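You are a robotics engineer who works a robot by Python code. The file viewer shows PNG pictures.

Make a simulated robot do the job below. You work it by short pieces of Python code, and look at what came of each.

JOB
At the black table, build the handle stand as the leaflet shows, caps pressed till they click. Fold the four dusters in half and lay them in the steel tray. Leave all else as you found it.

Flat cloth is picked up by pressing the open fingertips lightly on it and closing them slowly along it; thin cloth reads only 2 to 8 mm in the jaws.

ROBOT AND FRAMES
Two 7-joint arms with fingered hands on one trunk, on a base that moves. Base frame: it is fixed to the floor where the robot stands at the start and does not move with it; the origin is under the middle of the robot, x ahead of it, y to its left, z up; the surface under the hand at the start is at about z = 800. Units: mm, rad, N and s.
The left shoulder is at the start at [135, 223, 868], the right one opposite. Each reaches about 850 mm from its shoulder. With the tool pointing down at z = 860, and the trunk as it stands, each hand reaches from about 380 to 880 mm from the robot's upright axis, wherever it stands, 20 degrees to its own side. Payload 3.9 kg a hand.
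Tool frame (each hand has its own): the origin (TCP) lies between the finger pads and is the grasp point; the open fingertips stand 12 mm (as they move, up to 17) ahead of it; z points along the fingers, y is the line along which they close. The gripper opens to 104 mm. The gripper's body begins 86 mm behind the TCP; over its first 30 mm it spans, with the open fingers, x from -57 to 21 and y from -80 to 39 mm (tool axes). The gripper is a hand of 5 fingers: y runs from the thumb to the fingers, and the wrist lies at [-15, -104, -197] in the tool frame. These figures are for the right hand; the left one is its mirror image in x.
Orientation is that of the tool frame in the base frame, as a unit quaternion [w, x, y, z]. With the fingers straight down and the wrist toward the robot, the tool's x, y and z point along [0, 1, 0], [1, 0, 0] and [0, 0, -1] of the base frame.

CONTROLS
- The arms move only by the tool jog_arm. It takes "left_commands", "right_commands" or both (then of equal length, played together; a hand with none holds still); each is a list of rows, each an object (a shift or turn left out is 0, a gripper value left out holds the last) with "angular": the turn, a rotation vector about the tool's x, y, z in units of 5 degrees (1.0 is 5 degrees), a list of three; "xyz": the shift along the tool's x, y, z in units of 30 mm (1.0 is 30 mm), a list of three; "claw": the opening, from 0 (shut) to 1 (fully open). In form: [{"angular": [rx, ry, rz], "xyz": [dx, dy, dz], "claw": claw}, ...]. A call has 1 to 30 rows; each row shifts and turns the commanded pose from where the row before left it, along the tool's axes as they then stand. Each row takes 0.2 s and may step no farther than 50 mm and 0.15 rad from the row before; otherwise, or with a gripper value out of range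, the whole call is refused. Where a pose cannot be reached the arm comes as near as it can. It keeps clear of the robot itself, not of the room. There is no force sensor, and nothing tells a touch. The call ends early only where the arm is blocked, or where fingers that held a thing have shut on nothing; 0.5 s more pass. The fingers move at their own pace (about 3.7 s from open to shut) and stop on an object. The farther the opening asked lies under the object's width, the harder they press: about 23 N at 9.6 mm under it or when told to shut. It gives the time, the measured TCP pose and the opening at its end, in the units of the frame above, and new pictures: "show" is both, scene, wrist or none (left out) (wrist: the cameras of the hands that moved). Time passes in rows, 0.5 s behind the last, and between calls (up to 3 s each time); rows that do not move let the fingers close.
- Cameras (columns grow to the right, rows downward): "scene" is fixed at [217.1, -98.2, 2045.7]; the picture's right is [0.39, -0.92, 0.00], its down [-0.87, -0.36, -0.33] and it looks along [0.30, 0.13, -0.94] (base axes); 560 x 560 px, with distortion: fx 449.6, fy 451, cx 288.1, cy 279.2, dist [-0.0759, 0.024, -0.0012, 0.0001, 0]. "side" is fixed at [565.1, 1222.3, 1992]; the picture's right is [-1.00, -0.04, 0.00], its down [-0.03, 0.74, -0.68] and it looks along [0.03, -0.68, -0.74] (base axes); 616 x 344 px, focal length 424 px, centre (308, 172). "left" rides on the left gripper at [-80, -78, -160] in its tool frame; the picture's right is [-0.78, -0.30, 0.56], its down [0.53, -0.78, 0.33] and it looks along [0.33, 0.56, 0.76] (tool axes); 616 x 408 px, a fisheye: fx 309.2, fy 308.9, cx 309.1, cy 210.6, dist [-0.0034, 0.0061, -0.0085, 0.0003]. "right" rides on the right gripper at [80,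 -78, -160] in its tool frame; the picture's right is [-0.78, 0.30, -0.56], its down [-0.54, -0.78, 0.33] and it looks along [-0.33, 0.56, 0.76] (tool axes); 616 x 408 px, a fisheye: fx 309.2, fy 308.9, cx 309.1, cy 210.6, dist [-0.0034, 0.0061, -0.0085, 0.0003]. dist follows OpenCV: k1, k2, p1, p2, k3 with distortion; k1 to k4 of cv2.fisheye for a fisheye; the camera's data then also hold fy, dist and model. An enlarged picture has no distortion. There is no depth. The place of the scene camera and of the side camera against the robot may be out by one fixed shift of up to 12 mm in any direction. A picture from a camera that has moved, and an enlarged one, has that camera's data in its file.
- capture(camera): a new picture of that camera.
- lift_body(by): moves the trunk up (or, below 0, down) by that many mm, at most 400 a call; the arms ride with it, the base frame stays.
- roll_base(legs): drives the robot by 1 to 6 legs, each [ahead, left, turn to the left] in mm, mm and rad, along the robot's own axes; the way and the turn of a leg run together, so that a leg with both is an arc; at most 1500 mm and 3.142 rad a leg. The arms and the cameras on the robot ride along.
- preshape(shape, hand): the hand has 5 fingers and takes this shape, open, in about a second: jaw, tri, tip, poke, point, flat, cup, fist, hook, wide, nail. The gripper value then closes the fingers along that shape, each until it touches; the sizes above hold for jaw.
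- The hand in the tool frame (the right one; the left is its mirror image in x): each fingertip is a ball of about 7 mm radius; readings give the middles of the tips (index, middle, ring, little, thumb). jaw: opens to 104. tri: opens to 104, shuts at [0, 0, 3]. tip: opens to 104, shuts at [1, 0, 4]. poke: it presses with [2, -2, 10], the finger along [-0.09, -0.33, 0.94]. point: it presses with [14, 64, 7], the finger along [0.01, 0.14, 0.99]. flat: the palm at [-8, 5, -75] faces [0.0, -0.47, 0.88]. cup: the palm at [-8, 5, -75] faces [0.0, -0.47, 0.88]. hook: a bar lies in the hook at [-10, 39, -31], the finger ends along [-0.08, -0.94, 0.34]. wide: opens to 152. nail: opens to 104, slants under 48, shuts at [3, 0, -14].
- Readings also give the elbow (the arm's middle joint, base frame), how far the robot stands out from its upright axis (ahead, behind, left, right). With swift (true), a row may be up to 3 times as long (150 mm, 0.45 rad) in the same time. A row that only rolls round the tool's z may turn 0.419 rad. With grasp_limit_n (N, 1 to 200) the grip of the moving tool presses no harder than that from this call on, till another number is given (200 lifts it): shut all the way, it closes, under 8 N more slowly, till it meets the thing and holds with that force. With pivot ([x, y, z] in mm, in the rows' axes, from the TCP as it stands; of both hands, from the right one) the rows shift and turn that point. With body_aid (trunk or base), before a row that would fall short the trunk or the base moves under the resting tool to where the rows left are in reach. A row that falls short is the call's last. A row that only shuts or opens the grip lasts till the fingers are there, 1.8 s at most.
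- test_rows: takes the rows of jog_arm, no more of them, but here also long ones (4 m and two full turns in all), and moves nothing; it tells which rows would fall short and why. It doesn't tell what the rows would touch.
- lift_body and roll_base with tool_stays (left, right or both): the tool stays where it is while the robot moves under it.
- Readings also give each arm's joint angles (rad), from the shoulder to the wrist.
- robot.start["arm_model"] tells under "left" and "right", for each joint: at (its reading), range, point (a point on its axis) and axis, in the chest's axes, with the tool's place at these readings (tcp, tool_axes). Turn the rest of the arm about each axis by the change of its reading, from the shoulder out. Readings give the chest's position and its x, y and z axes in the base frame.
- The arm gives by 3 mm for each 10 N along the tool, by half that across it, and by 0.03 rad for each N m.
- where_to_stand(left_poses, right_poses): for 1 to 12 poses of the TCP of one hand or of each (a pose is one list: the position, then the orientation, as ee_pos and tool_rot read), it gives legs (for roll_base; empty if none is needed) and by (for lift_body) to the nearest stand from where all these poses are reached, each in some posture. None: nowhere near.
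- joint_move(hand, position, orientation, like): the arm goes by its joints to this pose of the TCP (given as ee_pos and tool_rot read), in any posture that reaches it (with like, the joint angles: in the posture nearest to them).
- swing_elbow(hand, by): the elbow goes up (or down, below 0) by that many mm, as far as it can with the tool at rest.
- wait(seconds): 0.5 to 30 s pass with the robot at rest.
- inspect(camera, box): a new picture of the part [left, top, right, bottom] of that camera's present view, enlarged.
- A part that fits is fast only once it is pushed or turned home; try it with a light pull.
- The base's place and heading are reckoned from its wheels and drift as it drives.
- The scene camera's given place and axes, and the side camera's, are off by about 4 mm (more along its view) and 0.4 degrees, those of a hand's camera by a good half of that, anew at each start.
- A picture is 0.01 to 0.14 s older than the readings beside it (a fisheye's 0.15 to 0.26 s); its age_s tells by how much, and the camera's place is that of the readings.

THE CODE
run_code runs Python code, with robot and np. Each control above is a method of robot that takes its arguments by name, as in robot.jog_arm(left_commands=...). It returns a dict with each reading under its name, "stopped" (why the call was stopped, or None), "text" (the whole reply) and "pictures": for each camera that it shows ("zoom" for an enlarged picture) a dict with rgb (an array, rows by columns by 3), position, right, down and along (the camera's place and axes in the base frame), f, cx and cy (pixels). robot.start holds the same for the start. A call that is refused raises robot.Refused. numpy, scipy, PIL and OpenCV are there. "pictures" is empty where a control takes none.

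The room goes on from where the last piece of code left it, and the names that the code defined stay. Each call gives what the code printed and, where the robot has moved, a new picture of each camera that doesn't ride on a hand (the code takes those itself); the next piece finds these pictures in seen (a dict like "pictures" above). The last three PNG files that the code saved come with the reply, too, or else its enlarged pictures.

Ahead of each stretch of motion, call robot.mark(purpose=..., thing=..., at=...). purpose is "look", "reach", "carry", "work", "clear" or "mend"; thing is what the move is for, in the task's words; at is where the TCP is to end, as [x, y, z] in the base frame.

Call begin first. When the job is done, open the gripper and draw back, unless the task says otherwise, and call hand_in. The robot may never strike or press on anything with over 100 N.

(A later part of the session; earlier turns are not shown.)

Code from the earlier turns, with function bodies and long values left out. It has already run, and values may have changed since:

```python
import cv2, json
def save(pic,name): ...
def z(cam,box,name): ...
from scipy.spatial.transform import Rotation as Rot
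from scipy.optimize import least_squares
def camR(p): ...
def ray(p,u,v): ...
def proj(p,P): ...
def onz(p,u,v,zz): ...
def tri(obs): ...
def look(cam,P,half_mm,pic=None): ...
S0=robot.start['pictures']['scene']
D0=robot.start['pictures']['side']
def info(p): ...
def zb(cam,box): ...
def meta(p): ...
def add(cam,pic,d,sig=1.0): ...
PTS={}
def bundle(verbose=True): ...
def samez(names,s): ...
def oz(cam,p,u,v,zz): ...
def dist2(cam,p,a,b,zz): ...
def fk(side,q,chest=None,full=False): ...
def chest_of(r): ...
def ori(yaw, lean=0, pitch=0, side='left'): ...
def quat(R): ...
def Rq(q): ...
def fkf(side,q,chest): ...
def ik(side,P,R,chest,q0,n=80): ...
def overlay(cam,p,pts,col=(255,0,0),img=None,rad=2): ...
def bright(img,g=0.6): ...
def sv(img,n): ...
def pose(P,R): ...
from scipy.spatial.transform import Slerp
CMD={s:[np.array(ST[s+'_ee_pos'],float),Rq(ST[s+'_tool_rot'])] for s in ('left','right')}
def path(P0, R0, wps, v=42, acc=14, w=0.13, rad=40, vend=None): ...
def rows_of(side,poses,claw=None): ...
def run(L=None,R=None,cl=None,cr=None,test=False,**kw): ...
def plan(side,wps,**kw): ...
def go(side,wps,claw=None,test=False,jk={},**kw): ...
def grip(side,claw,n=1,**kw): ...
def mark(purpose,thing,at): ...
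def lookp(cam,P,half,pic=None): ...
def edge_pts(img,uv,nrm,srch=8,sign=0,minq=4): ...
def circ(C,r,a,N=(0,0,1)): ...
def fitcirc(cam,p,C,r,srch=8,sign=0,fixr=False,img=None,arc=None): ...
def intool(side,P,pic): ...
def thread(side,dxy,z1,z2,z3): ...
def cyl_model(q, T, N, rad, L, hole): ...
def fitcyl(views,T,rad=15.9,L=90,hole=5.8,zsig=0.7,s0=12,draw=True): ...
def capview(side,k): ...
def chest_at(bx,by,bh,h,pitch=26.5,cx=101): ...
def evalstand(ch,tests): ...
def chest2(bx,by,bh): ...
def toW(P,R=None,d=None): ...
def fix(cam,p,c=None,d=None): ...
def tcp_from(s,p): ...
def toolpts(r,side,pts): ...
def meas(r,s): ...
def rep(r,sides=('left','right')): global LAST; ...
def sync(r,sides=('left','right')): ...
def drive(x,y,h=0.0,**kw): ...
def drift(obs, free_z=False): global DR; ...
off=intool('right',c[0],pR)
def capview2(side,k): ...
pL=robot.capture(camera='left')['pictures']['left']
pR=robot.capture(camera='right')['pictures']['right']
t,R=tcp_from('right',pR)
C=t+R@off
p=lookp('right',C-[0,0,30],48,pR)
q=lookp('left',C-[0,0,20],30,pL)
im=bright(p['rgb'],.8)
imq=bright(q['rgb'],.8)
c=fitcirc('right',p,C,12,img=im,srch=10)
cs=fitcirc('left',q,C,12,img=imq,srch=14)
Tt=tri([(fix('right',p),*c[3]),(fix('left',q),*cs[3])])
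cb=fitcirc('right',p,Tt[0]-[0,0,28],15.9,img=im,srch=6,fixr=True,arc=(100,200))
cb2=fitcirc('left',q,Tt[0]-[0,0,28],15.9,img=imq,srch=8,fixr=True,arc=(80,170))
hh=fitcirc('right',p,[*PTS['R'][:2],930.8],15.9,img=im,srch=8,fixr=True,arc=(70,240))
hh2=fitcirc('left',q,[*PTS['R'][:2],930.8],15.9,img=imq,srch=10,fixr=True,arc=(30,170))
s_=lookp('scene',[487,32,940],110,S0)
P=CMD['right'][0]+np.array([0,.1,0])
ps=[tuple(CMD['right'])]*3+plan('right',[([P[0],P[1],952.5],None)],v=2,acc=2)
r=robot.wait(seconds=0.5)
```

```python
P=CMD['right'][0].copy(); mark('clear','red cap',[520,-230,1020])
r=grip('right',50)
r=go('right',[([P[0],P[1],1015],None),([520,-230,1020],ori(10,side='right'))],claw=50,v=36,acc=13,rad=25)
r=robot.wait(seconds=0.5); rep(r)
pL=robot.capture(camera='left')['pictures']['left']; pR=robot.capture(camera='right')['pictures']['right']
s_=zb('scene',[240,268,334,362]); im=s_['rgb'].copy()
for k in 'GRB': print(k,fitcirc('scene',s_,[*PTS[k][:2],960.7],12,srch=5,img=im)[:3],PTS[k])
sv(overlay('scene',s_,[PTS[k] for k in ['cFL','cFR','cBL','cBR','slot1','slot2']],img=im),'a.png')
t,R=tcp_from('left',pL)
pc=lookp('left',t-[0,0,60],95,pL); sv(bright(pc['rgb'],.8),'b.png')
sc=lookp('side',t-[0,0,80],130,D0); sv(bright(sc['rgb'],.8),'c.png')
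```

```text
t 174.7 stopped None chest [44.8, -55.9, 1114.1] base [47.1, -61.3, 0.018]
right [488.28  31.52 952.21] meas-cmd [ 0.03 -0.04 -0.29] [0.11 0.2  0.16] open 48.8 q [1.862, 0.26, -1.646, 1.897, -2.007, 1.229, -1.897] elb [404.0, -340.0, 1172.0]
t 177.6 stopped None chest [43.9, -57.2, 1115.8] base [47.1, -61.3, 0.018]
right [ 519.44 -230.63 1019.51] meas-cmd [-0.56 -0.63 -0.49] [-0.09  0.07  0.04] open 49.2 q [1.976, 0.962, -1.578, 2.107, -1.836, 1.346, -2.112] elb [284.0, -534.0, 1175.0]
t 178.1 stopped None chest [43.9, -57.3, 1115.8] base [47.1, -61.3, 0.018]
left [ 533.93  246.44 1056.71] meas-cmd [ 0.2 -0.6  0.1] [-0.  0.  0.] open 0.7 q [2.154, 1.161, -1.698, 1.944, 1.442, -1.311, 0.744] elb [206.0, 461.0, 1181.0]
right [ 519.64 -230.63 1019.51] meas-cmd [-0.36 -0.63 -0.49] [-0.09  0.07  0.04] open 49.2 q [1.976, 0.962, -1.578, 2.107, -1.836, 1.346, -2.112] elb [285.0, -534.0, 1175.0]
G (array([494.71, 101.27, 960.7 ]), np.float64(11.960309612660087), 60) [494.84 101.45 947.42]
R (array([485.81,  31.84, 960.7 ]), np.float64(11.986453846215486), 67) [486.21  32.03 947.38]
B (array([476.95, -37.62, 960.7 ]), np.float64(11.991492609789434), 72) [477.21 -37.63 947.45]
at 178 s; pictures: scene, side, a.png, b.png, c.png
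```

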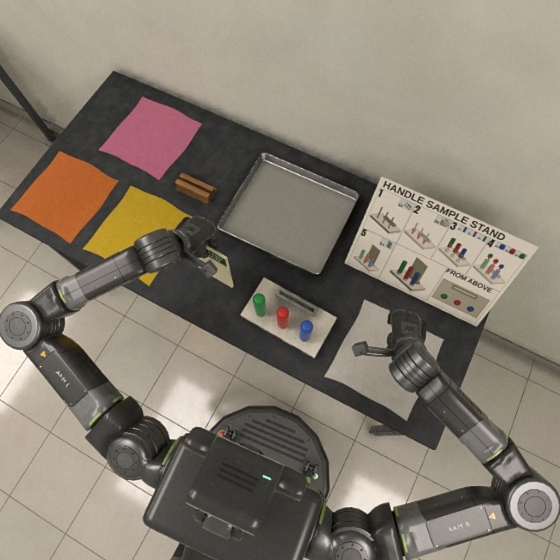

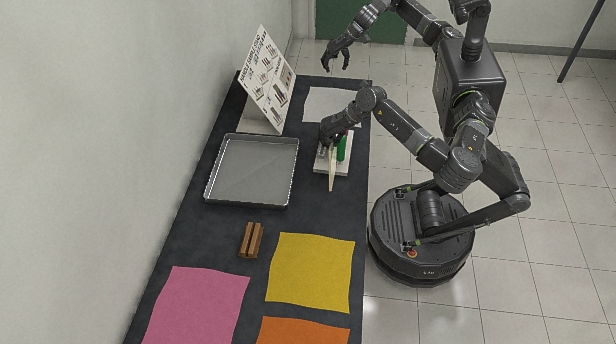

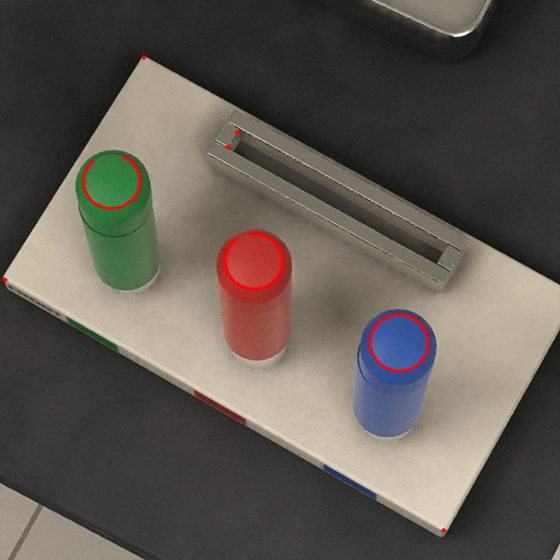

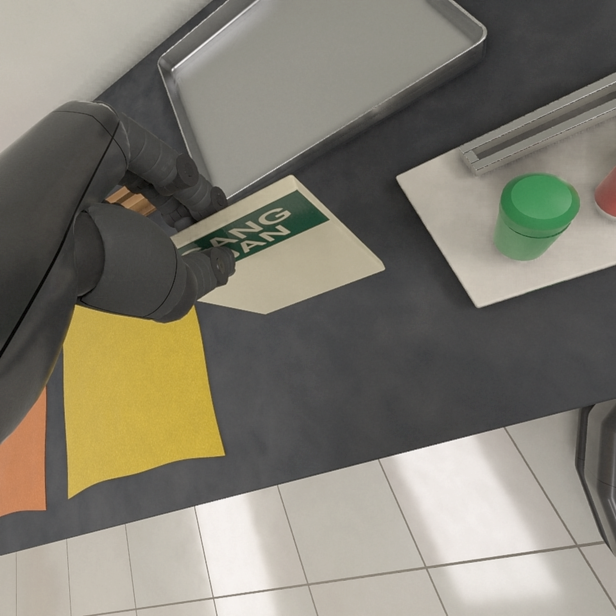

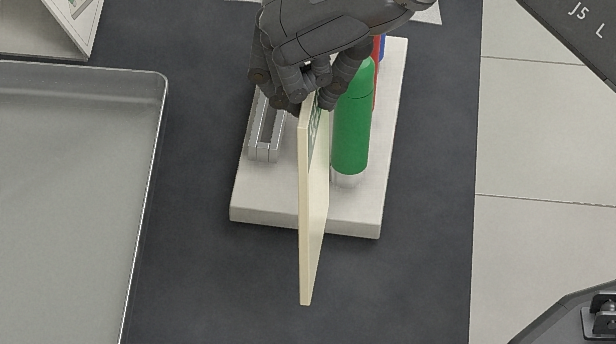

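```python
import itertools
def box_model(q,C,R,dim):
    h=np.array(dim)/2; cam=R.T@(q['position']-C); P=[];Tn=[]
    for ax in range(3):
        o=[i for i in range(3) if i!=ax]
        for s1,s2 in itertools.product((-1,1),(-1,1)):
            f1=s1*cam[o[0]]>h[o[0]]; f2=s2*cam[o[1]]>h[o[1]]
            if f1!=f2:
                n=max(3,int(dim[ax]/5)); pts=np.zeros((n,3)); pts[:,o[0]]=s1*h[o[0]]; pts[:,o[1]]=s2*h[o[1]]; pts[:,ax]=np.linspace(-1,1,n+2)[1:-1]*h[ax]
                P.append(pts); Tn.append(np.tile(np.eye(3)[ax],(n,1)))
    return np.vstack(P)/h,np.vstack(Tn)
def fitbox(views,C,R,dim,freedim=False,s0=10):
    qs=[fix(c,p) for c,p in views]; x=np.r_[C,0,0,0,dim]; d0=np.array(dim,float)
    def un(x): return x[:3],Rot.from_rotvec(x[3:6]/100).as_matrix()@R,x[6:9]
    def pr(q,M,x):
        C_,R_,d=un(x); W=C_+(M[0]*d/2)@R_.T; uv=proj(q,W); t=proj(q,W+M[1]@R_.T*.1)-uv; n=np.stack([t[:,1],-t[:,0]],1); return uv,n/np.linalg.norm(n,axis=1)[:,None]
    for srch in (s0,6,4,3):
        Ms=[box_model(q,*un(x)) for q in qs]; E=[edge_pts(q['rgb'],*pr(q,M,x),srch,minq=5) for q,M in zip(qs,Ms)]
        def f(x):
            r=[(x[6:9]-d0)/(np.array([.3,2,2]) if freedim else .005)]
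            for q,M,(e,ok) in zip(qs,Ms,E):
                uv,n=pr(q,M,x); r.append(((e-uv)*n).sum(1)[ok])
            return np.concatenate(r)
        x=least_squares(f,x,loss='cauchy',f_scale=max(.7,srch/6)).x
    ims=[]
    for q,M,(e,ok) in zip(qs,Ms,E):
        uv,n=pr(q,M,x); im=bright(q['rgb'],.8)
        for a_,b,o,nn in zip(uv,e,ok,n):
            if abs(a_).max()<3000: cv2.circle(im,(int(a_[0]*16),int(a_[1]*16)),18,(0,200,0) if o and abs((b-a_)@nn)<1 else (255,0,0),-1,cv2.LINE_AA,4)
        ims.append(im)
    return (*un(x),ims)
ss=lookp('scene',t-[0,0,80],130,S0)
print(tri([(fix('left',pc),265,314),(fix('side',sc),311,304)]))
C0=t+R@np.array([0,-2,-19+95]); R0c=Rot.from_euler('z',-4,degrees=True).as_matrix()
Cc,Rc,dc,ims=fitbox([('left',pc),('side',sc),('scene',ss)],C0,R0c,[6,110,190],True,14)
print(C0,Cc,Rot.from_matrix(Rc).as_euler('zyx',degrees=True),dc); print('in tool',R.T@(Cc-t))
for i,n in enumerate('abc'): sv(ims[i],n+'.png')
f_=fix('scene',s_); SL=np.array([onz(f_,*q,840.8) for q in [(229,147.5),(237,133),(437,262),(445.5,247)]]); print(SL,SL.mean(0))
```

```text
(array([527.54, 301.96, 889.33]), array([0.09, 0.09]))
[532.12 246.3  980.71] [528.93 246.32 980.43] [-7.64  2.35  1.03] [  8.38 107.92 188.06]
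in tool [-0.16 -5.18 76.27]
[[562.44  78.64 840.8 ]
 [570.56  77.99 840.8 ]
 [548.48 -33.07 840.8 ]
 [556.77 -34.05 840.8 ]] [559.56  22.38 840.8 ]
at 178 s; pictures: a.png, b.png, c.png
```

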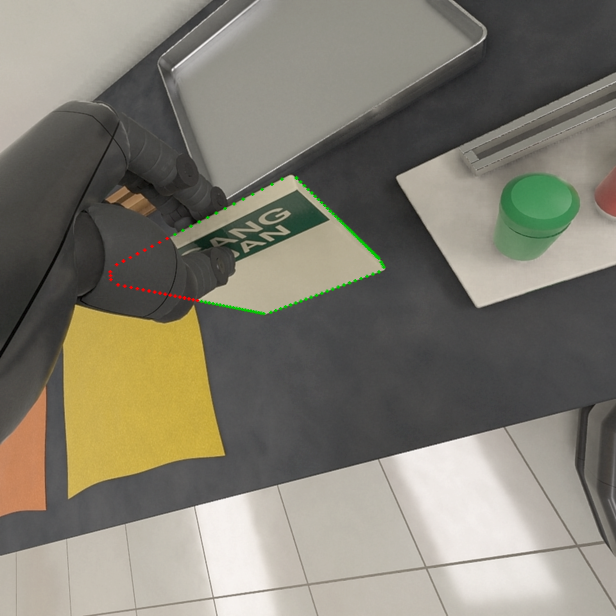

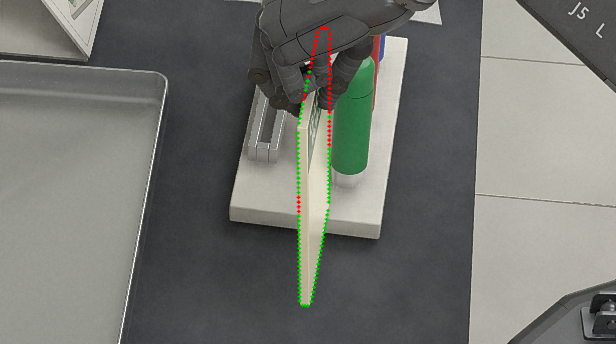

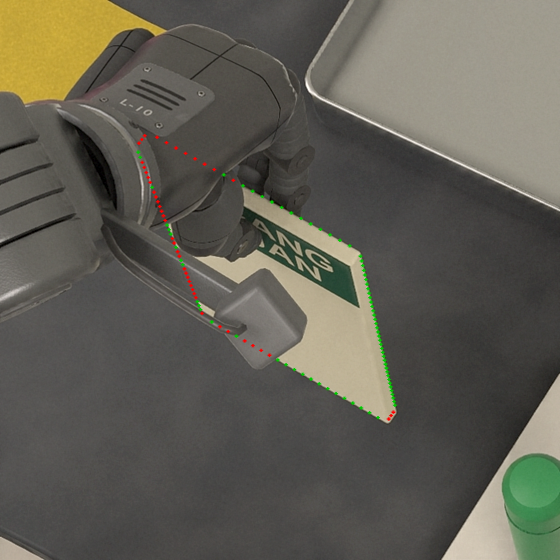

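```python
DIM=[6.4,109,189]
for v in ([('left',pc)],[('left',pc),('scene',ss)],[('side',sc),('scene',ss)],[('left',pc),('side',sc),('scene',ss)]):
    Cc_,Rc_,_,_=fitbox(v,Cc,Rc,DIM,False,6); print(Cc_,Rot.from_matrix(Rc_).as_euler('zyx',degrees=True))
Cc,Rc=Cc_,Rc_
Ct=R.T@(Cc-t); Rt=R.T@Rc   # card in tool
SC=SL.mean(0); Rs=Rot.from_euler('z',-7.1,degrees=True).as_matrix()
Rh=Rs@Rt.T; tgt=SC+[0,0,9+94.5]-Rh@Ct; print(tgt,np.degrees(Rot.from_matrix(Rh@R.T).as_rotvec()))
mark('carry','card',tgt-[0,0,28])
r=go('left',[([tgt[0]+18,180,1052],None),([tgt[0]+2,tgt[1]+12,1045],Rh),(tgt,None)],v=32,acc=10,rad=30)
r=robot.wait(seconds=0.5); rep(r,['left']); print(r['left_fingertips'])
pL=robot.capture(camera='left')['pictures']['left']; pR=robot.capture(camera='right')['pictures']['right']
t,R=tcp_from('left',pL)
pc=lookp('left',t-[0,0,90],75,pL); sc=lookp('side',t-[0,0,110],110,D0); rc=lookp('right',t-[0,20,120],75,pR)
Cc,Rc,_,ims=fitbox([('left',pc),('side',sc),('right',rc)],t+R@Ct,R@Rt,DIM,False,8); print(Cc,Rot.from_matrix(Rc).as_euler('zyx',degrees=True),'bottom',Cc-Rc[:,2]*94.5,SC)
for i,(n,v) in enumerate(zip('abc',[('left',pc),('side',sc),('right',rc)])): sv(overlay(*v,SL,(0,0,255),ims[i],1.5),n+'.png')
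```

```text
[527.58 246.14 984.26] [-7.86  2.48  0.92]
[529.26 246.71 978.54] [-7.06  2.97  0.73]
[528.97 245.5  980.25] [-8.12  2.84  0.82]
[529.09 246.37 979.85] [-7.79  2.92  0.86]
[ 560.59   23.54 1021.31] [-0.85 -2.92  0.67]
t 180.7 stopped None chest [45.0, -58.5, 1114.1] base [47.1, -61.3, 0.018]
left [ 560.56   21.9  1021.31] meas-cmd [-0.03 -1.64  0.  ] [ 0.17 -0.   -0.12] open 1.3 q [2.066, 0.569, -1.721, 1.909, 1.234, -1.319, 1.356] elb [342.0, 330.0, 1220.0]
t 181.2 stopped None chest [45.0, -58.4, 1114.1] base [47.1, -61.3, 0.018]
left [ 560.46   21.7  1020.71] meas-cmd [-0.13 -1.84 -0.6 ] [ 0.   -0.   -0.13] open 1.3 q [2.066, 0.567, -1.723, 1.911, 1.232, -1.319, 1.356] elb [342.0, 330.0, 1220.0]
[[-9.5, 5.7, 4.8], [9.9, 6.7, 3.4], [25.4, -4.7, -64.4], [37.1, -5.9, -71.4], [0.4, -10.9, 3.4]]
[558.32  20.79 945.26] [-4.49  0.37  0.11] bottom [557.71  20.97 850.77] [559.56  22.38 840.8 ]
at 181 s; pictures: scene, side, a.png, b.png, c.png
```

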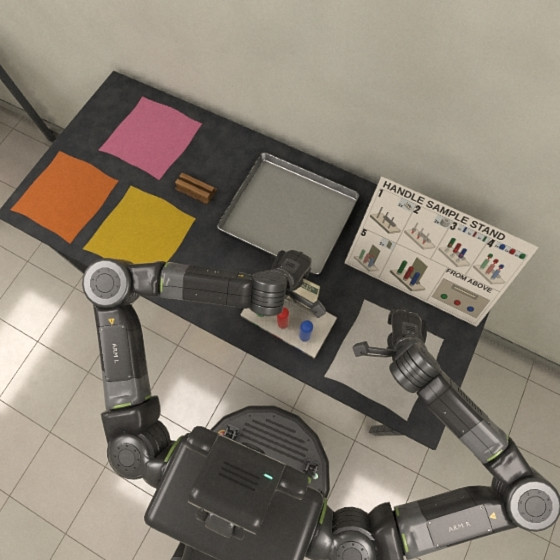

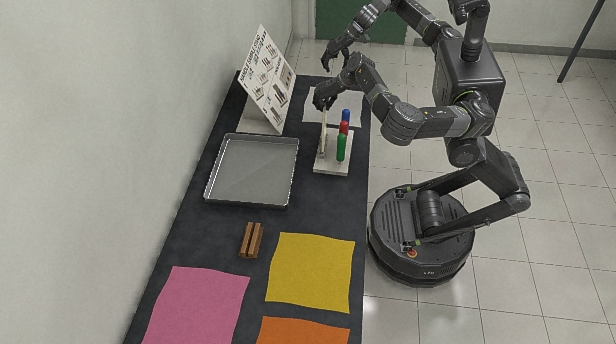

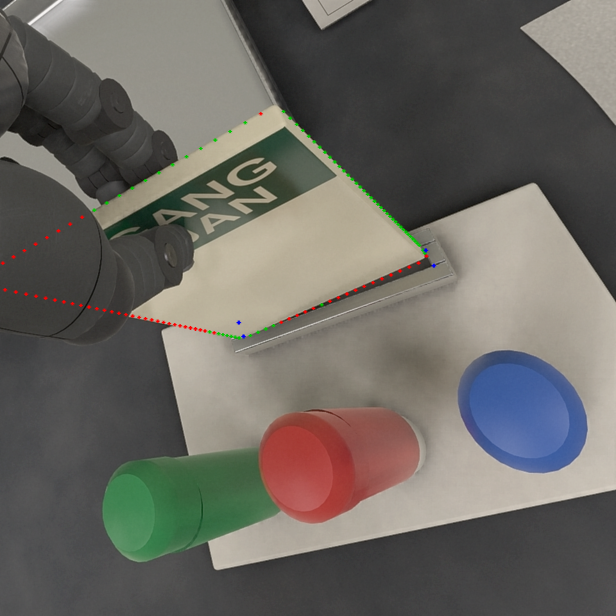

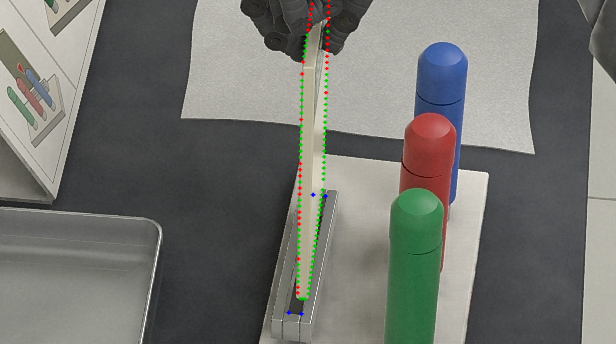

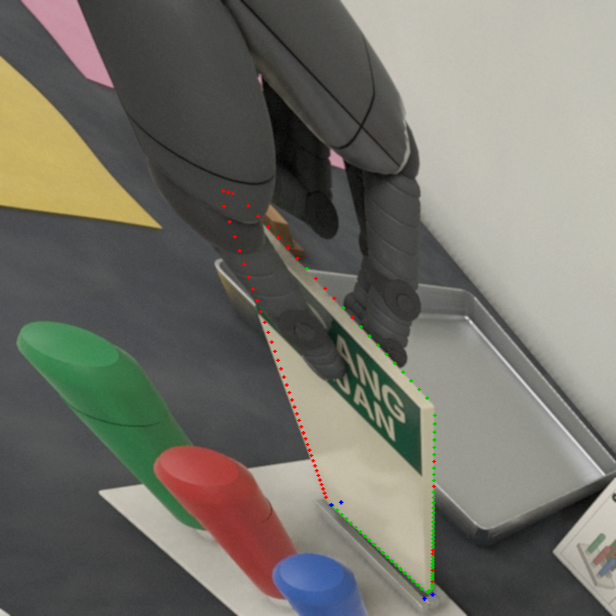

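```python
pc2=lookp('left',SC+[0,0,10],68,pL); sc2=lookp('side',SC+[0,0,10],55,D0); rc2=lookp('right',SC+[0,0,10],55,pR)
sv(bright(pc2['rgb'],1.3),'a.png'); sv(bright(sc2['rgb'],1.0),'b.png'); sv(bright(rc2['rgb'],1.3),'c.png')
```

```text
at 181 s; pictures: a.png, b.png, c.png
```

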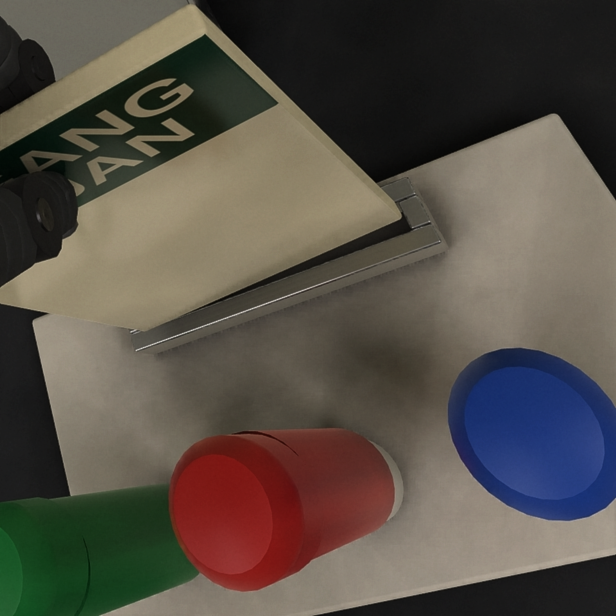

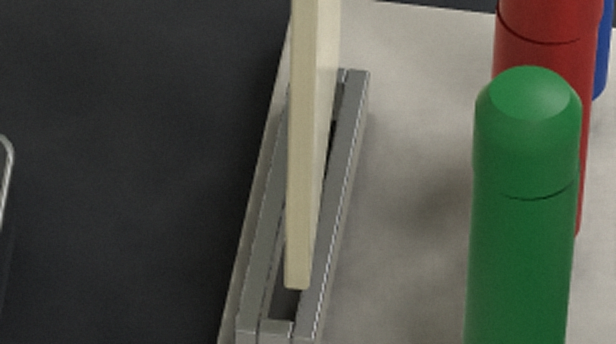

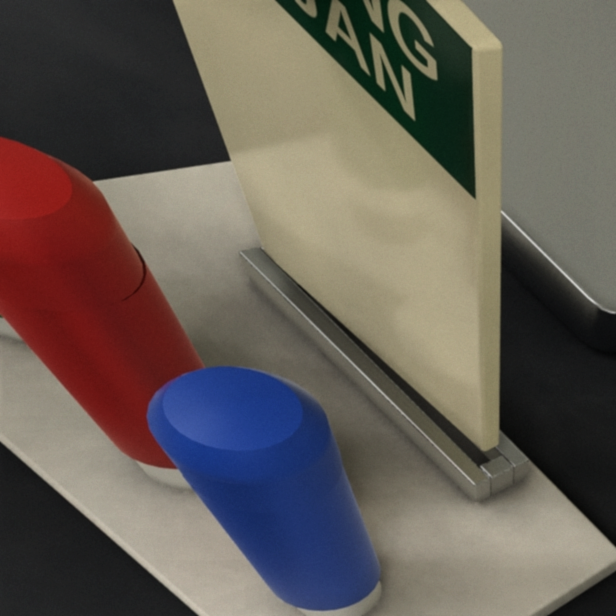

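```python
fl,fs,fr=fix('left',pc2),fix('side',sc2),fix('right',rc2)
def sl(P): return Rs.T@(np.array(P)-SC)
print('BRf',[sl(x) if i==0 else x for i,x in enumerate(tri([(fl,402,219),(fr,483,451)]))])
print('BLf',[sl(x) if i==0 else x for i,x in enumerate(tri([(fl,143,331),(fr,263,249),(fs,309,289)]))])
print('slot Rf',[sl(x) if i==0 else x for i,x in enumerate(tri([(fl,411,229),(fr,480,466),(fs,343,83)]))])
for zc in (850,851.5):
    print('left card',sl(onz(fl,402,219,zc)),sl(onz(fl,143,331,zc)))
    print('side card',sl(onz(fs,309,289,zc)),sl(onz(fs,284,288,zc)),sl(onz(fs,332,130,zc)))
    print('right card',sl(onz(fr,483,451,zc)),sl(onz(fr,499,445,zc)),sl(onz(fr,263,249,zc)))
print('left slot',sl(onz(fl,411,229,840.8)),sl(onz(fl,400,202,840.8)),sl(onz(fl,290,274,840.8)),sl(onz(fl,133,331,840.8)))
print('side slot',sl(onz(fs,293,321,840.8)),sl(onz(fs,266,319,840.8)),sl(onz(fs,343,83,840.8)))
print('right slot',sl(onz(fr,480,466,840.8)),sl(onz(fr,501,455,840.8)),sl(onz(fr,258,248,840.8)))
print([sl(x) for x in SL])
```

```text
BRf [array([ -1.52, -55.05,   8.73]), array([0.01, 0.01])]
BLf [array([-7.76, 53.42, 11.15]), array([0.71, 0.12, 0.59])]
slot Rf [array([ -4.07, -55.91,  -0.65]), array([0.59, 0.43, 0.38])]
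left card [ -1.63 -55.09   9.2 ] [-6.62 54.27  9.2 ]
side card [-8.13 51.59  9.2 ] [-0.28 52.43  9.2 ] [ -5.17 -22.36   9.2 ]
right card [ -1.67 -55.26   9.2 ] [  5.2  -55.77   9.2 ] [-7.28 54.9   9.2 ]
left card [ -1.98 -55.23  10.7 ] [-6.94 53.63 10.7 ]
side card [-8.31 53.1  10.7 ] [-0.46 53.94 10.7 ] [ -5.35 -20.75  10.7 ]
right card [ -2.16 -55.92  10.7 ] [  4.68 -56.43  10.7 ] [-7.75 53.74 10.7 ]
left slot [ -3.87 -55.47   0.  ] [  6.33 -56.37   0.  ] [-3.84 -7.93  0.  ] [-3.28 62.56  0.  ]
side slot [-4.07 57.42  0.  ] [ 4.49 57.93  0.  ] [ -4.51 -55.33   0.  ]
right slot [ -4.26 -56.65   0.  ] [  5.86 -56.17   0.  ] [-5.57 62.89  0.  ]
[array([-4.1 , 56.19,  0.  ]), array([ 4.04, 56.55,  0.  ]), array([ -4.14, -56.4 ,  -0.  ]), array([  4.21, -56.34,   0.  ])]
at 181 s; pictures: none, as the robot has not moved
```

```python
def rot_about(side,pivot,rv,shift):
    Rr_=Rot.from_rotvec(np.radians(rv)).as_matrix(); P,R=CMD[side]; return (pivot+Rr_@(P-pivot)+shift,Rr_@R)
piv=SC+Rs@np.array([-1,-.7,10])
r=go('left',[rot_about('left',piv,[0,0,-3.0],Rs@np.array([1.4,1.0,-5.5]))],v=6,acc=3)
r=robot.wait(seconds=0.5); rep(r,['left']); print(r['left_fingertips'])
pL=robot.capture(camera='left')['pictures']['left']; pR=robot.capture(camera='right')['pictures']['right']
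pc2=lookp('left',SC+[0,0,10],68,pL); sc2=lookp('side',SC+[0,0,10],55,D0); rc2=lookp('right',SC+[0,0,10],55,pR)
sv(bright(pc2['rgb'],1.2),'a.png'); sv(bright(sc2['rgb'],1.0),'b.png'); sv(bright(rc2['rgb'],1.2),'c.png')
```

```text
t 181.9 stopped None chest [45.1, -58.3, 1114.1] base [47.1, -61.3, 0.018]
left [ 561.96   22.1  1015.61] meas-cmd [-0.23 -2.15 -0.2 ] [0.24 0.13 0.2 ] open 0.7 q [2.051, 0.581, -1.723, 1.911, 1.229, -1.288, 1.309] elb [341.0, 334.0, 1215.0]
t 182.4 stopped None chest [45.0, -58.4, 1114.1] base [47.1, -61.3, 0.018]
left [ 561.76   22.   1015.61] meas-cmd [-0.43 -2.25 -0.2 ] [0.16 0.05 0.28] open 0.7 q [2.051, 0.581, -1.721, 1.911, 1.229, -1.286, 1.309] elb [341.0, 334.0, 1215.0]
[[-9.5, 5.7, 4.8], [9.1, 7.9, 4.2], [25.4, -4.7, -64.4], [37.1, -5.9, -71.4], [0.4, -10.9, 3.4]]
at 182 s; pictures: scene, side, a.png, b.png, c.png
```

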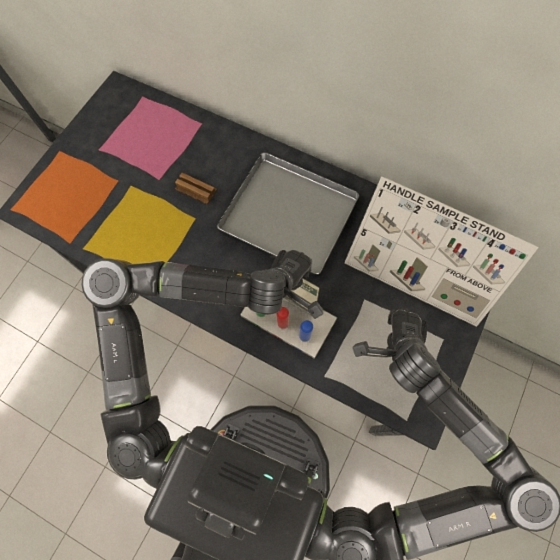

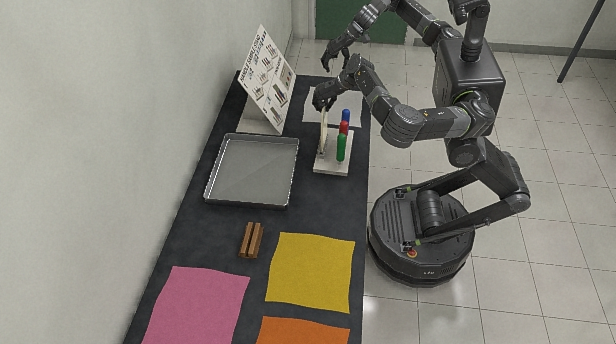

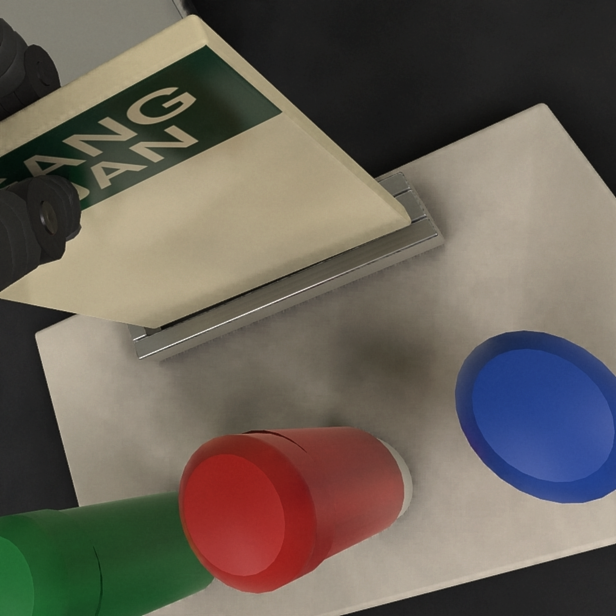

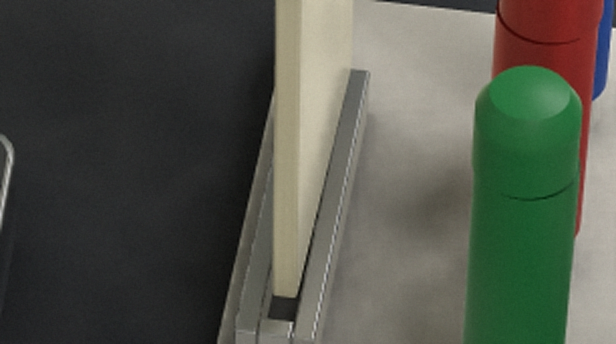

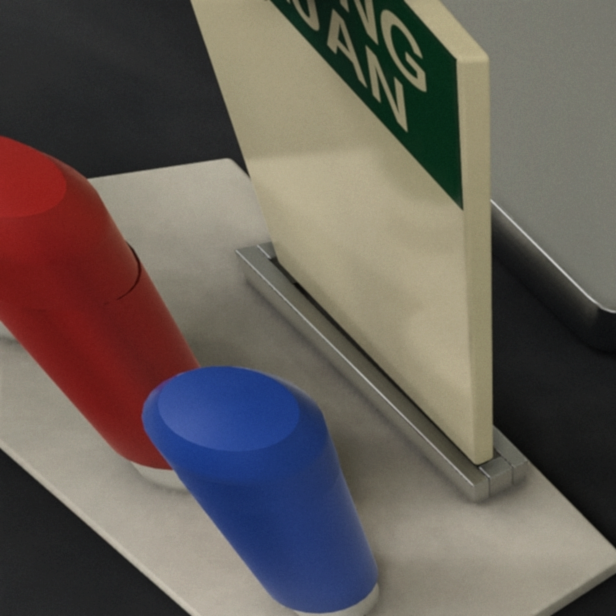

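```python
fl,fs,fr=fix('left',pc2),fix('side',sc2),fix('right',rc2)
print('BRf',[sl(x) if i==0 else x for i,x in enumerate(tri([(fl,411,222),(fr,475,465)]))])
print('BLf',[sl(x) if i==0 else x for i,x in enumerate(tri([(fl,158,329),(fr,277,257),(fs,297,297)]))])
print('slot Rf',[sl(x) if i==0 else x for i,x in enumerate(tri([(fl,409,224),(fr,478,467),(fs,343,83)]))])
print('slot Lf',[sl(x) if i==0 else x for i,x in enumerate(tri([(fl,150,335),(fr,267,259),(fs,293,321)]))])
print('side card',sl(onz(fs,297,297,846)),sl(onz(fs,273,296,846)))
print('right card',sl(onz(fr,475,465,844)),sl(onz(fr,494,457,844)))
print('right slot',sl(onz(fr,478,467,840.8)),sl(onz(fr,499,456,840.8)))
```

```text
BRf [array([ -5.3 , -56.8 ,   3.59]), array([0.62, 0.62])]
BLf [array([-4.19, 51.12,  5.09]), array([1.21, 1.17, 0.41])]
slot Rf [array([ -4.27, -55.95,  -0.66]), array([0.34, 0.25, 0.18])]
slot Lf [array([-4.42, 56.76, -0.73]), array([0.54, 0.93, 0.43])]
side card [-4.42 51.76  5.2 ] [ 3.14 52.55  5.2 ]
right card [ -5.8  -56.55   3.2 ] [  2.51 -56.87   3.2 ]
right slot [ -4.5  -56.51   0.  ] [  5.49 -56.03   0.  ]
at 182 s; pictures: none, as the robot has not moved
```

```python
piv=SC+Rs@np.array([-1,-2.5,5])
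P,R=rot_about('left',piv,[0,0,0.6],Rs@np.array([1.3,2.8,-1]))
ps=plan('left',[(P,R)],v=3,acc=2); ps+=[ps[-1]]+path(*ps[-1],[(P-[0,0,9],None)],v=3,acc=2)
r=run(L=ps)
d=meas(r,'left')[0][2]-CMD['left'][0][2]; print('deflection',d)
if d<1.5:
    r=go('left',[(P-[0,0,23.5],None)],v=5,acc=3)
r=robot.wait(seconds=0.5); rep(r,['left']); print(r['left_fingertips'])
pL=robot.capture(camera='left')['pictures']['left']; pR=robot.capture(camera='right')['pictures']['right']
pc2=lookp('left',SC+[0,0,10],68,pL); sc2=lookp('side',SC+[0,0,50],110,D0); rc2=lookp('right',SC+[0,0,10],55,pR)
sv(bright(pc2['rgb'],1.2),'a.png'); sv(bright(sc2['rgb'],1.0),'b.png'); sv(bright(rc2['rgb'],1.2),'c.png')
```

```text
t 184.9 stopped None chest [45.1, -58.3, 1114.1] base [47.1, -61.3, 0.018]
left [ 564.07   26.09 1005.71] meas-cmd [ 0.28 -0.81 -0.1 ] [0.14 0.06 0.17] open 1.0 q [2.032, 0.592, -1.731, 1.918, 1.201, -1.279, 1.323] elb [342.0, 337.0, 1209.0]
deflection -0.09513685106344383
t 185.9 stopped None chest [44.6, -58.7, 1114.2] base [47.1, -61.3, 0.018]
left [563.57  25.59 993.11] meas-cmd [-0.22 -1.31  1.8 ] [ 0.14 -0.11  0.09] open 1.0 q [2.005, 0.593, -1.74, 1.93, 1.166, -1.269, 1.342] elb [344.0, 337.0, 1202.0]
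t 186.4 stopped None chest [44.5, -58.7, 1114.1] base [47.1, -61.4, 0.018]
left [564.17  25.49 993.11] meas-cmd [ 0.38 -1.41  1.8 ] [-0.02 -0.1   0.08] open 1.0 q [2.005, 0.592, -1.74, 1.929, 1.166, -1.269, 1.34] elb [344.0, 337.0, 1202.0]
[[-9.5, 5.7, 4.8], [9.7, 7.6, 3.9], [25.4, -4.7, -64.4], [37.1, -5.9, -71.4], [0.4, -10.9, 3.4]]
at 186 s; pictures: scene, side, a.png, b.png, c.png
```

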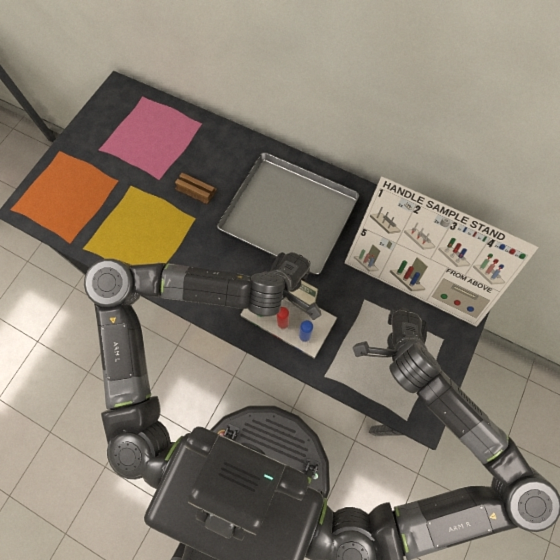

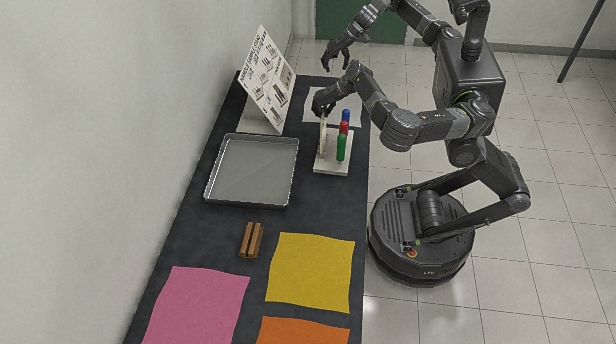

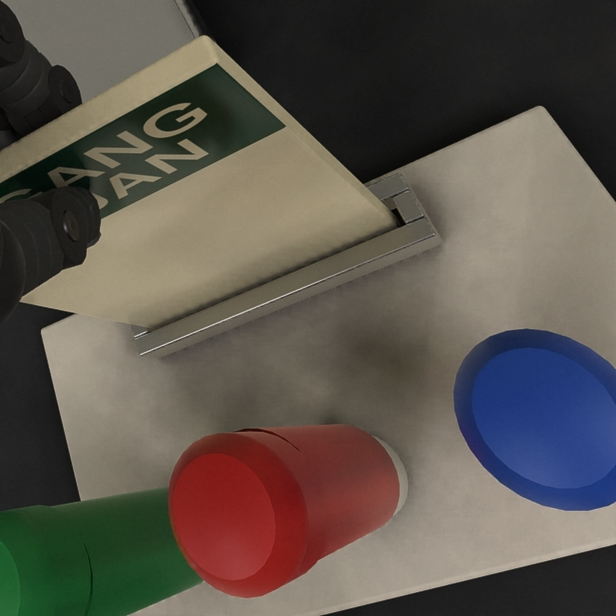

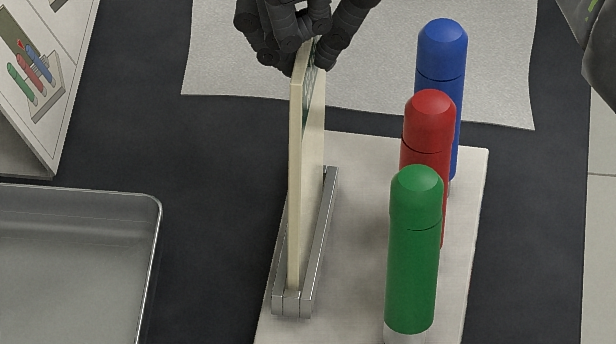

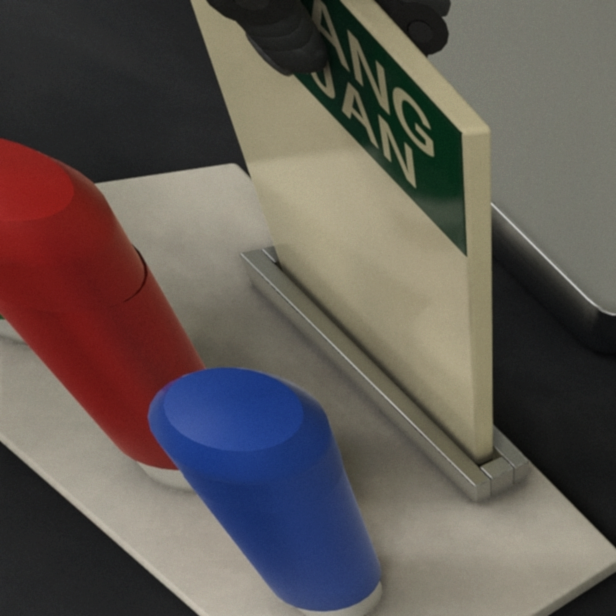

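```python
P=CMD['left'][0].copy(); mark('clear','card',[P[0],P[1],1045])
r=grip('left',30)
r=robot.wait(seconds=0.5); sync(r,['left']); rep(r)
s1=zb('scene',[315,290,455,430]); sv(s1['rgb'],'a.png')
d1=zb('side',[295,78,375,132]); sv(d1['rgb'],'b.png')
pR=robot.capture(camera='right')['pictures']['right']; r1=zb('right',[150,150,450,400]); sv(r1['rgb'],'c.png')
```

```text
t 187.9 stopped None chest [44.9, -58.4, 1114.1] base [47.1, -61.3, 0.018]
left [564.07  26.39 991.51] meas-cmd [ 0.29 -0.51  0.2 ] [0.14 0.06 0.17] open 28.7 q [2.004, 0.593, -1.742, 1.93, 1.164, -1.269, 1.34] elb [344.0, 337.0, 1202.0]
t 188.4 stopped None chest [44.9, -58.4, 1114.1] base [47.1, -61.3, 0.018]
left [564.07  26.29 991.61] meas-cmd [0. 0. 0.] [0. 0. 0.] open 29.0 q [2.004, 0.593, -1.742, 1.93, 1.164, -1.269, 1.34] elb [344.0, 337.0, 1202.0]
right [ 519.54 -231.63 1019.31] meas-cmd [-0.46 -1.63 -0.69] [-0.09  0.07  0.04] open 49.2 q [1.981, 0.962, -1.574, 2.108, -1.831, 1.351, -2.112] elb [285.0, -534.0, 1174.0]
at 189 s; pictures: scene, side, a.png, b.png, c.png
```

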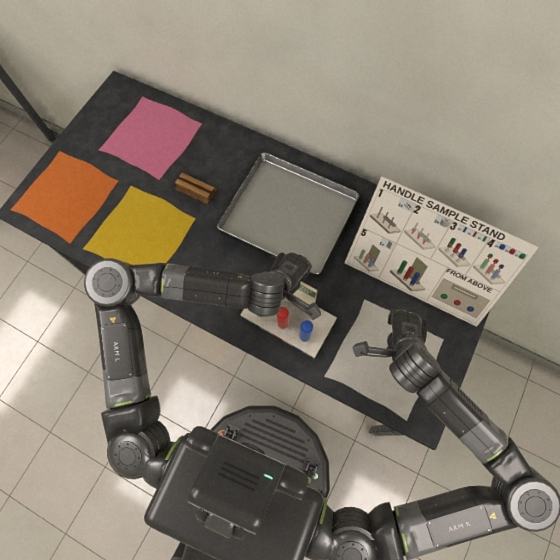

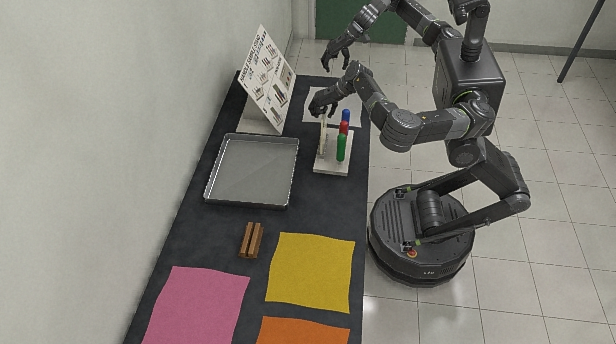

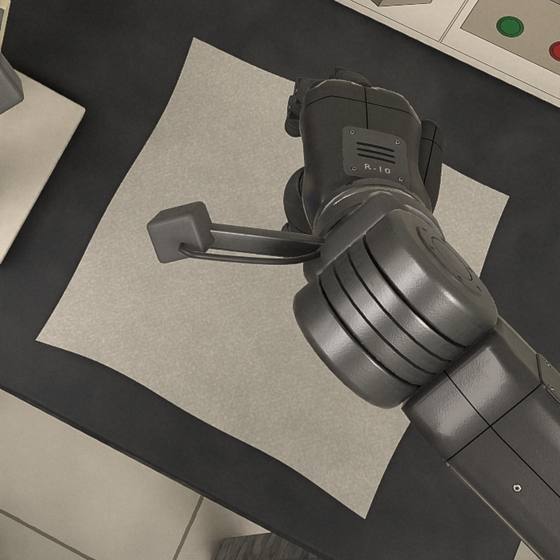

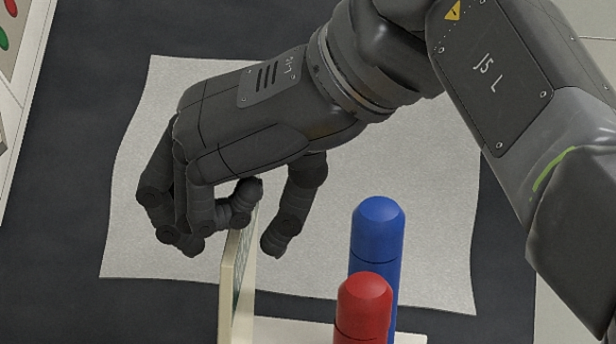

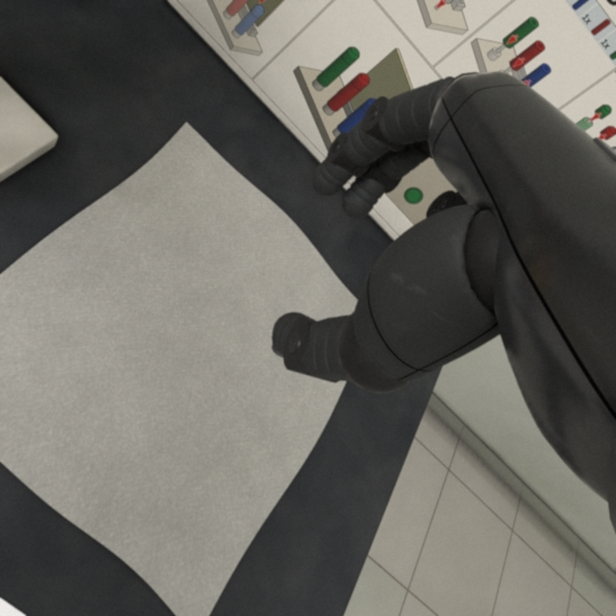

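```python
f_=fix('scene',s1); GC=np.array([onz(f_,*q,801.5) for q in [(36,340),(193,38),(509,197),(365,519)]]); print(GC)  # FL,BL,BR,FR
def frame(C):
    c=C.mean(0); ex=(C[1]+C[2]-C[0]-C[3]); ey=(C[0]+C[1]-C[2]-C[3]); ang=(np.arctan2(ex[1],ex[0])+np.arctan2(-ey[0],ey[1]))/2
    return c,ang
def topview(cam,p,c,ang,half=170,zz=801.5,ppm=1.7):
    n=int(2*half*ppm); g=(np.arange(n)+.5)/ppm-half; X,Y=np.meshgrid(-g,-g,indexing='ij')
    W=np.stack([c[0]+X*np.cos(ang)-Y*np.sin(ang),c[1]+X*np.sin(ang)+Y*np.cos(ang),np.full_like(X,zz)],-1)
    uv=proj(fix(cam,p),W.reshape(-1,3)).reshape(n,n,2).astype(np.float32)
    return cv2.remap(p['rgb'],uv[...,0],uv[...,1],cv2.INTER_LINEAR)
def grid(im,half=170,ppm=1.7,vals=(-125,0,125)):
    im=im.copy()
    for v in vals:
        k=int((half-v)*ppm); im[k,::4]=(255,0,0); im[::4,k]=(255,0,0)
    return im
c,ang=frame(GC); print(c,np.degrees(ang))
sv(grid(topview('scene',s1,c,ang)),'a.png'); sv(grid(topview('right',r1,c,ang)),'b.png')
def pair(c,ang,zz,sep=200,pitch=0,lean=4,yo=8,dx=(0,0)):
    ex=np.array([np.cos(ang),np.sin(ang),0]); ey=np.array([-np.sin(ang),np.cos(ang),0]); a_=np.degrees(ang); out={}
    for s,sg,d in (('left',1,dx[0]),('right',-1,dx[1])):
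        P=np.array([c[0],c[1],zz])+sg*sep/2*ey+d*ex
        R=Rot.from_rotvec(-ey*np.radians(pitch)).as_matrix()@ori(a_-sg*yo,lean,0,s); out[s]=(P,R)
    return out
def path2(wl,wr,v=40,acc=13,rad=35,w=.13,start=None,vend=None):
    st=start or (CMD['left'],CMD['right']); D=[]
    for s0,wp in zip(st,(wl,wr)):
        Ps=[np.array(s0[0],float)]; Rs_=[s0[1]]
        for P,R in wp: Ps.append(np.array(P,float)); Rs_.append(Rs_[-1] if R is None else R)
        D.append((Ps,Rs_))
    L=[max([1e-6]+[max(np.linalg.norm(Ps[i+1]-Ps[i]),Rot.from_matrix(Rs_[i].T@Rs_[i+1]).magnitude()/w*v) for Ps,Rs_ in D]) for i in range(len(wl))]
    S=np.r_[0,np.cumsum(L)]; T=S[-1]; n=1
    while True:
        stp=np.array([min(v,acc*(i+1),acc*(n-i) if vend is None else vend+acc*(n-i-1)) for i in range(n)],float)
        if stp.sum()>=T-1e-6: break
        n+=1
    ss=np.minimum(np.cumsum(stp)*T/stp.sum(),T); out=[]
    for Ps,Rs_ in D:
        slp=Slerp(S,Rot.from_matrix(np.array(Rs_)))
        lin=lambda s: np.array([np.interp(s,S,[p[k] for p in Ps]) for k in range(3)])
        def pos(s):
            for i in range(1,len(Ps)-1):
                r=min(rad,L[i-1]/2,L[i]/2)
                if abs(s-S[i])<r:
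                    t=(s-S[i]+r)/(2*r); return (1-t)**2*lin(S[i]-r)+2*t*(1-t)*Ps[i]+t*t*lin(S[i]+r)
            return lin(s)
        out.append([(pos(s),slp([s]).as_matrix()[0]) for s in ss])
    return out
def go2(prs,claw=None,test=False,jk={},**kw):
    Lp,Rp=path2([p['left'] for p in prs],[p['right'] for p in prs],**kw)
    return run(L=Lp,R=Rp,cl=claw,cr=claw,test=test,**jk)
H=pair(c,ang,830); Pl=CMD['left'][0]
w1=dict(left=([Pl[0],Pl[1],1050],None),right=(CMD['right'][0]+[0,-25,-10],None)); w2=pair(c,ang,1030); w2['left']=(w2['left'][0]+[0,15,15],w2['left'][1]); w2['right']=(w2['right'][0]-[0,0,50],w2['right'][1])
go2([w1,w2,H],claw=50,test=True); print(H)
```

```text
[[ 401.51 -125.54  801.5 ]
 [ 651.56 -152.67  801.5 ]
 [ 626.99 -401.2   801.5 ]
 [ 376.65 -373.2   801.5 ]]
[ 514.18 -263.15  801.5 ] -5.987625362711388
every row is in reach
left fingertips at the last pose, as now bent (base frame): [[542.0, -179.0, 826.0], [546.0, -162.0, 824.0], [523.0, -135.0, 883.0], [525.0, -123.0, 888.0], [500.0, -159.0, 826.0]]
right fingertips at the last pose, as now bent (base frame): [[535.0, -354.0, 826.0], [535.0, -371.0, 824.0], [496.0, -392.0, 882.0], [496.0, -404.0, 888.0], [469.0, -364.0, 826.0]] rows 14
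{'left': (array([ 524.61, -163.7 ,  830.  ]), array([[ 0.24,  0.97, -0.02],
       [ 0.97, -0.24, -0.07],
       [-0.07,  0.  , -1.  ]])), 'right': (array([ 503.75, -362.61,  830.  ]), array([[-0.04,  1.  , -0.  ],
       [ 1.  ,  0.04,  0.07],
       [ 0.07,  0.  , -1.  ]]))}
at 189 s; pictures: scene, side, a.png, b.png
```

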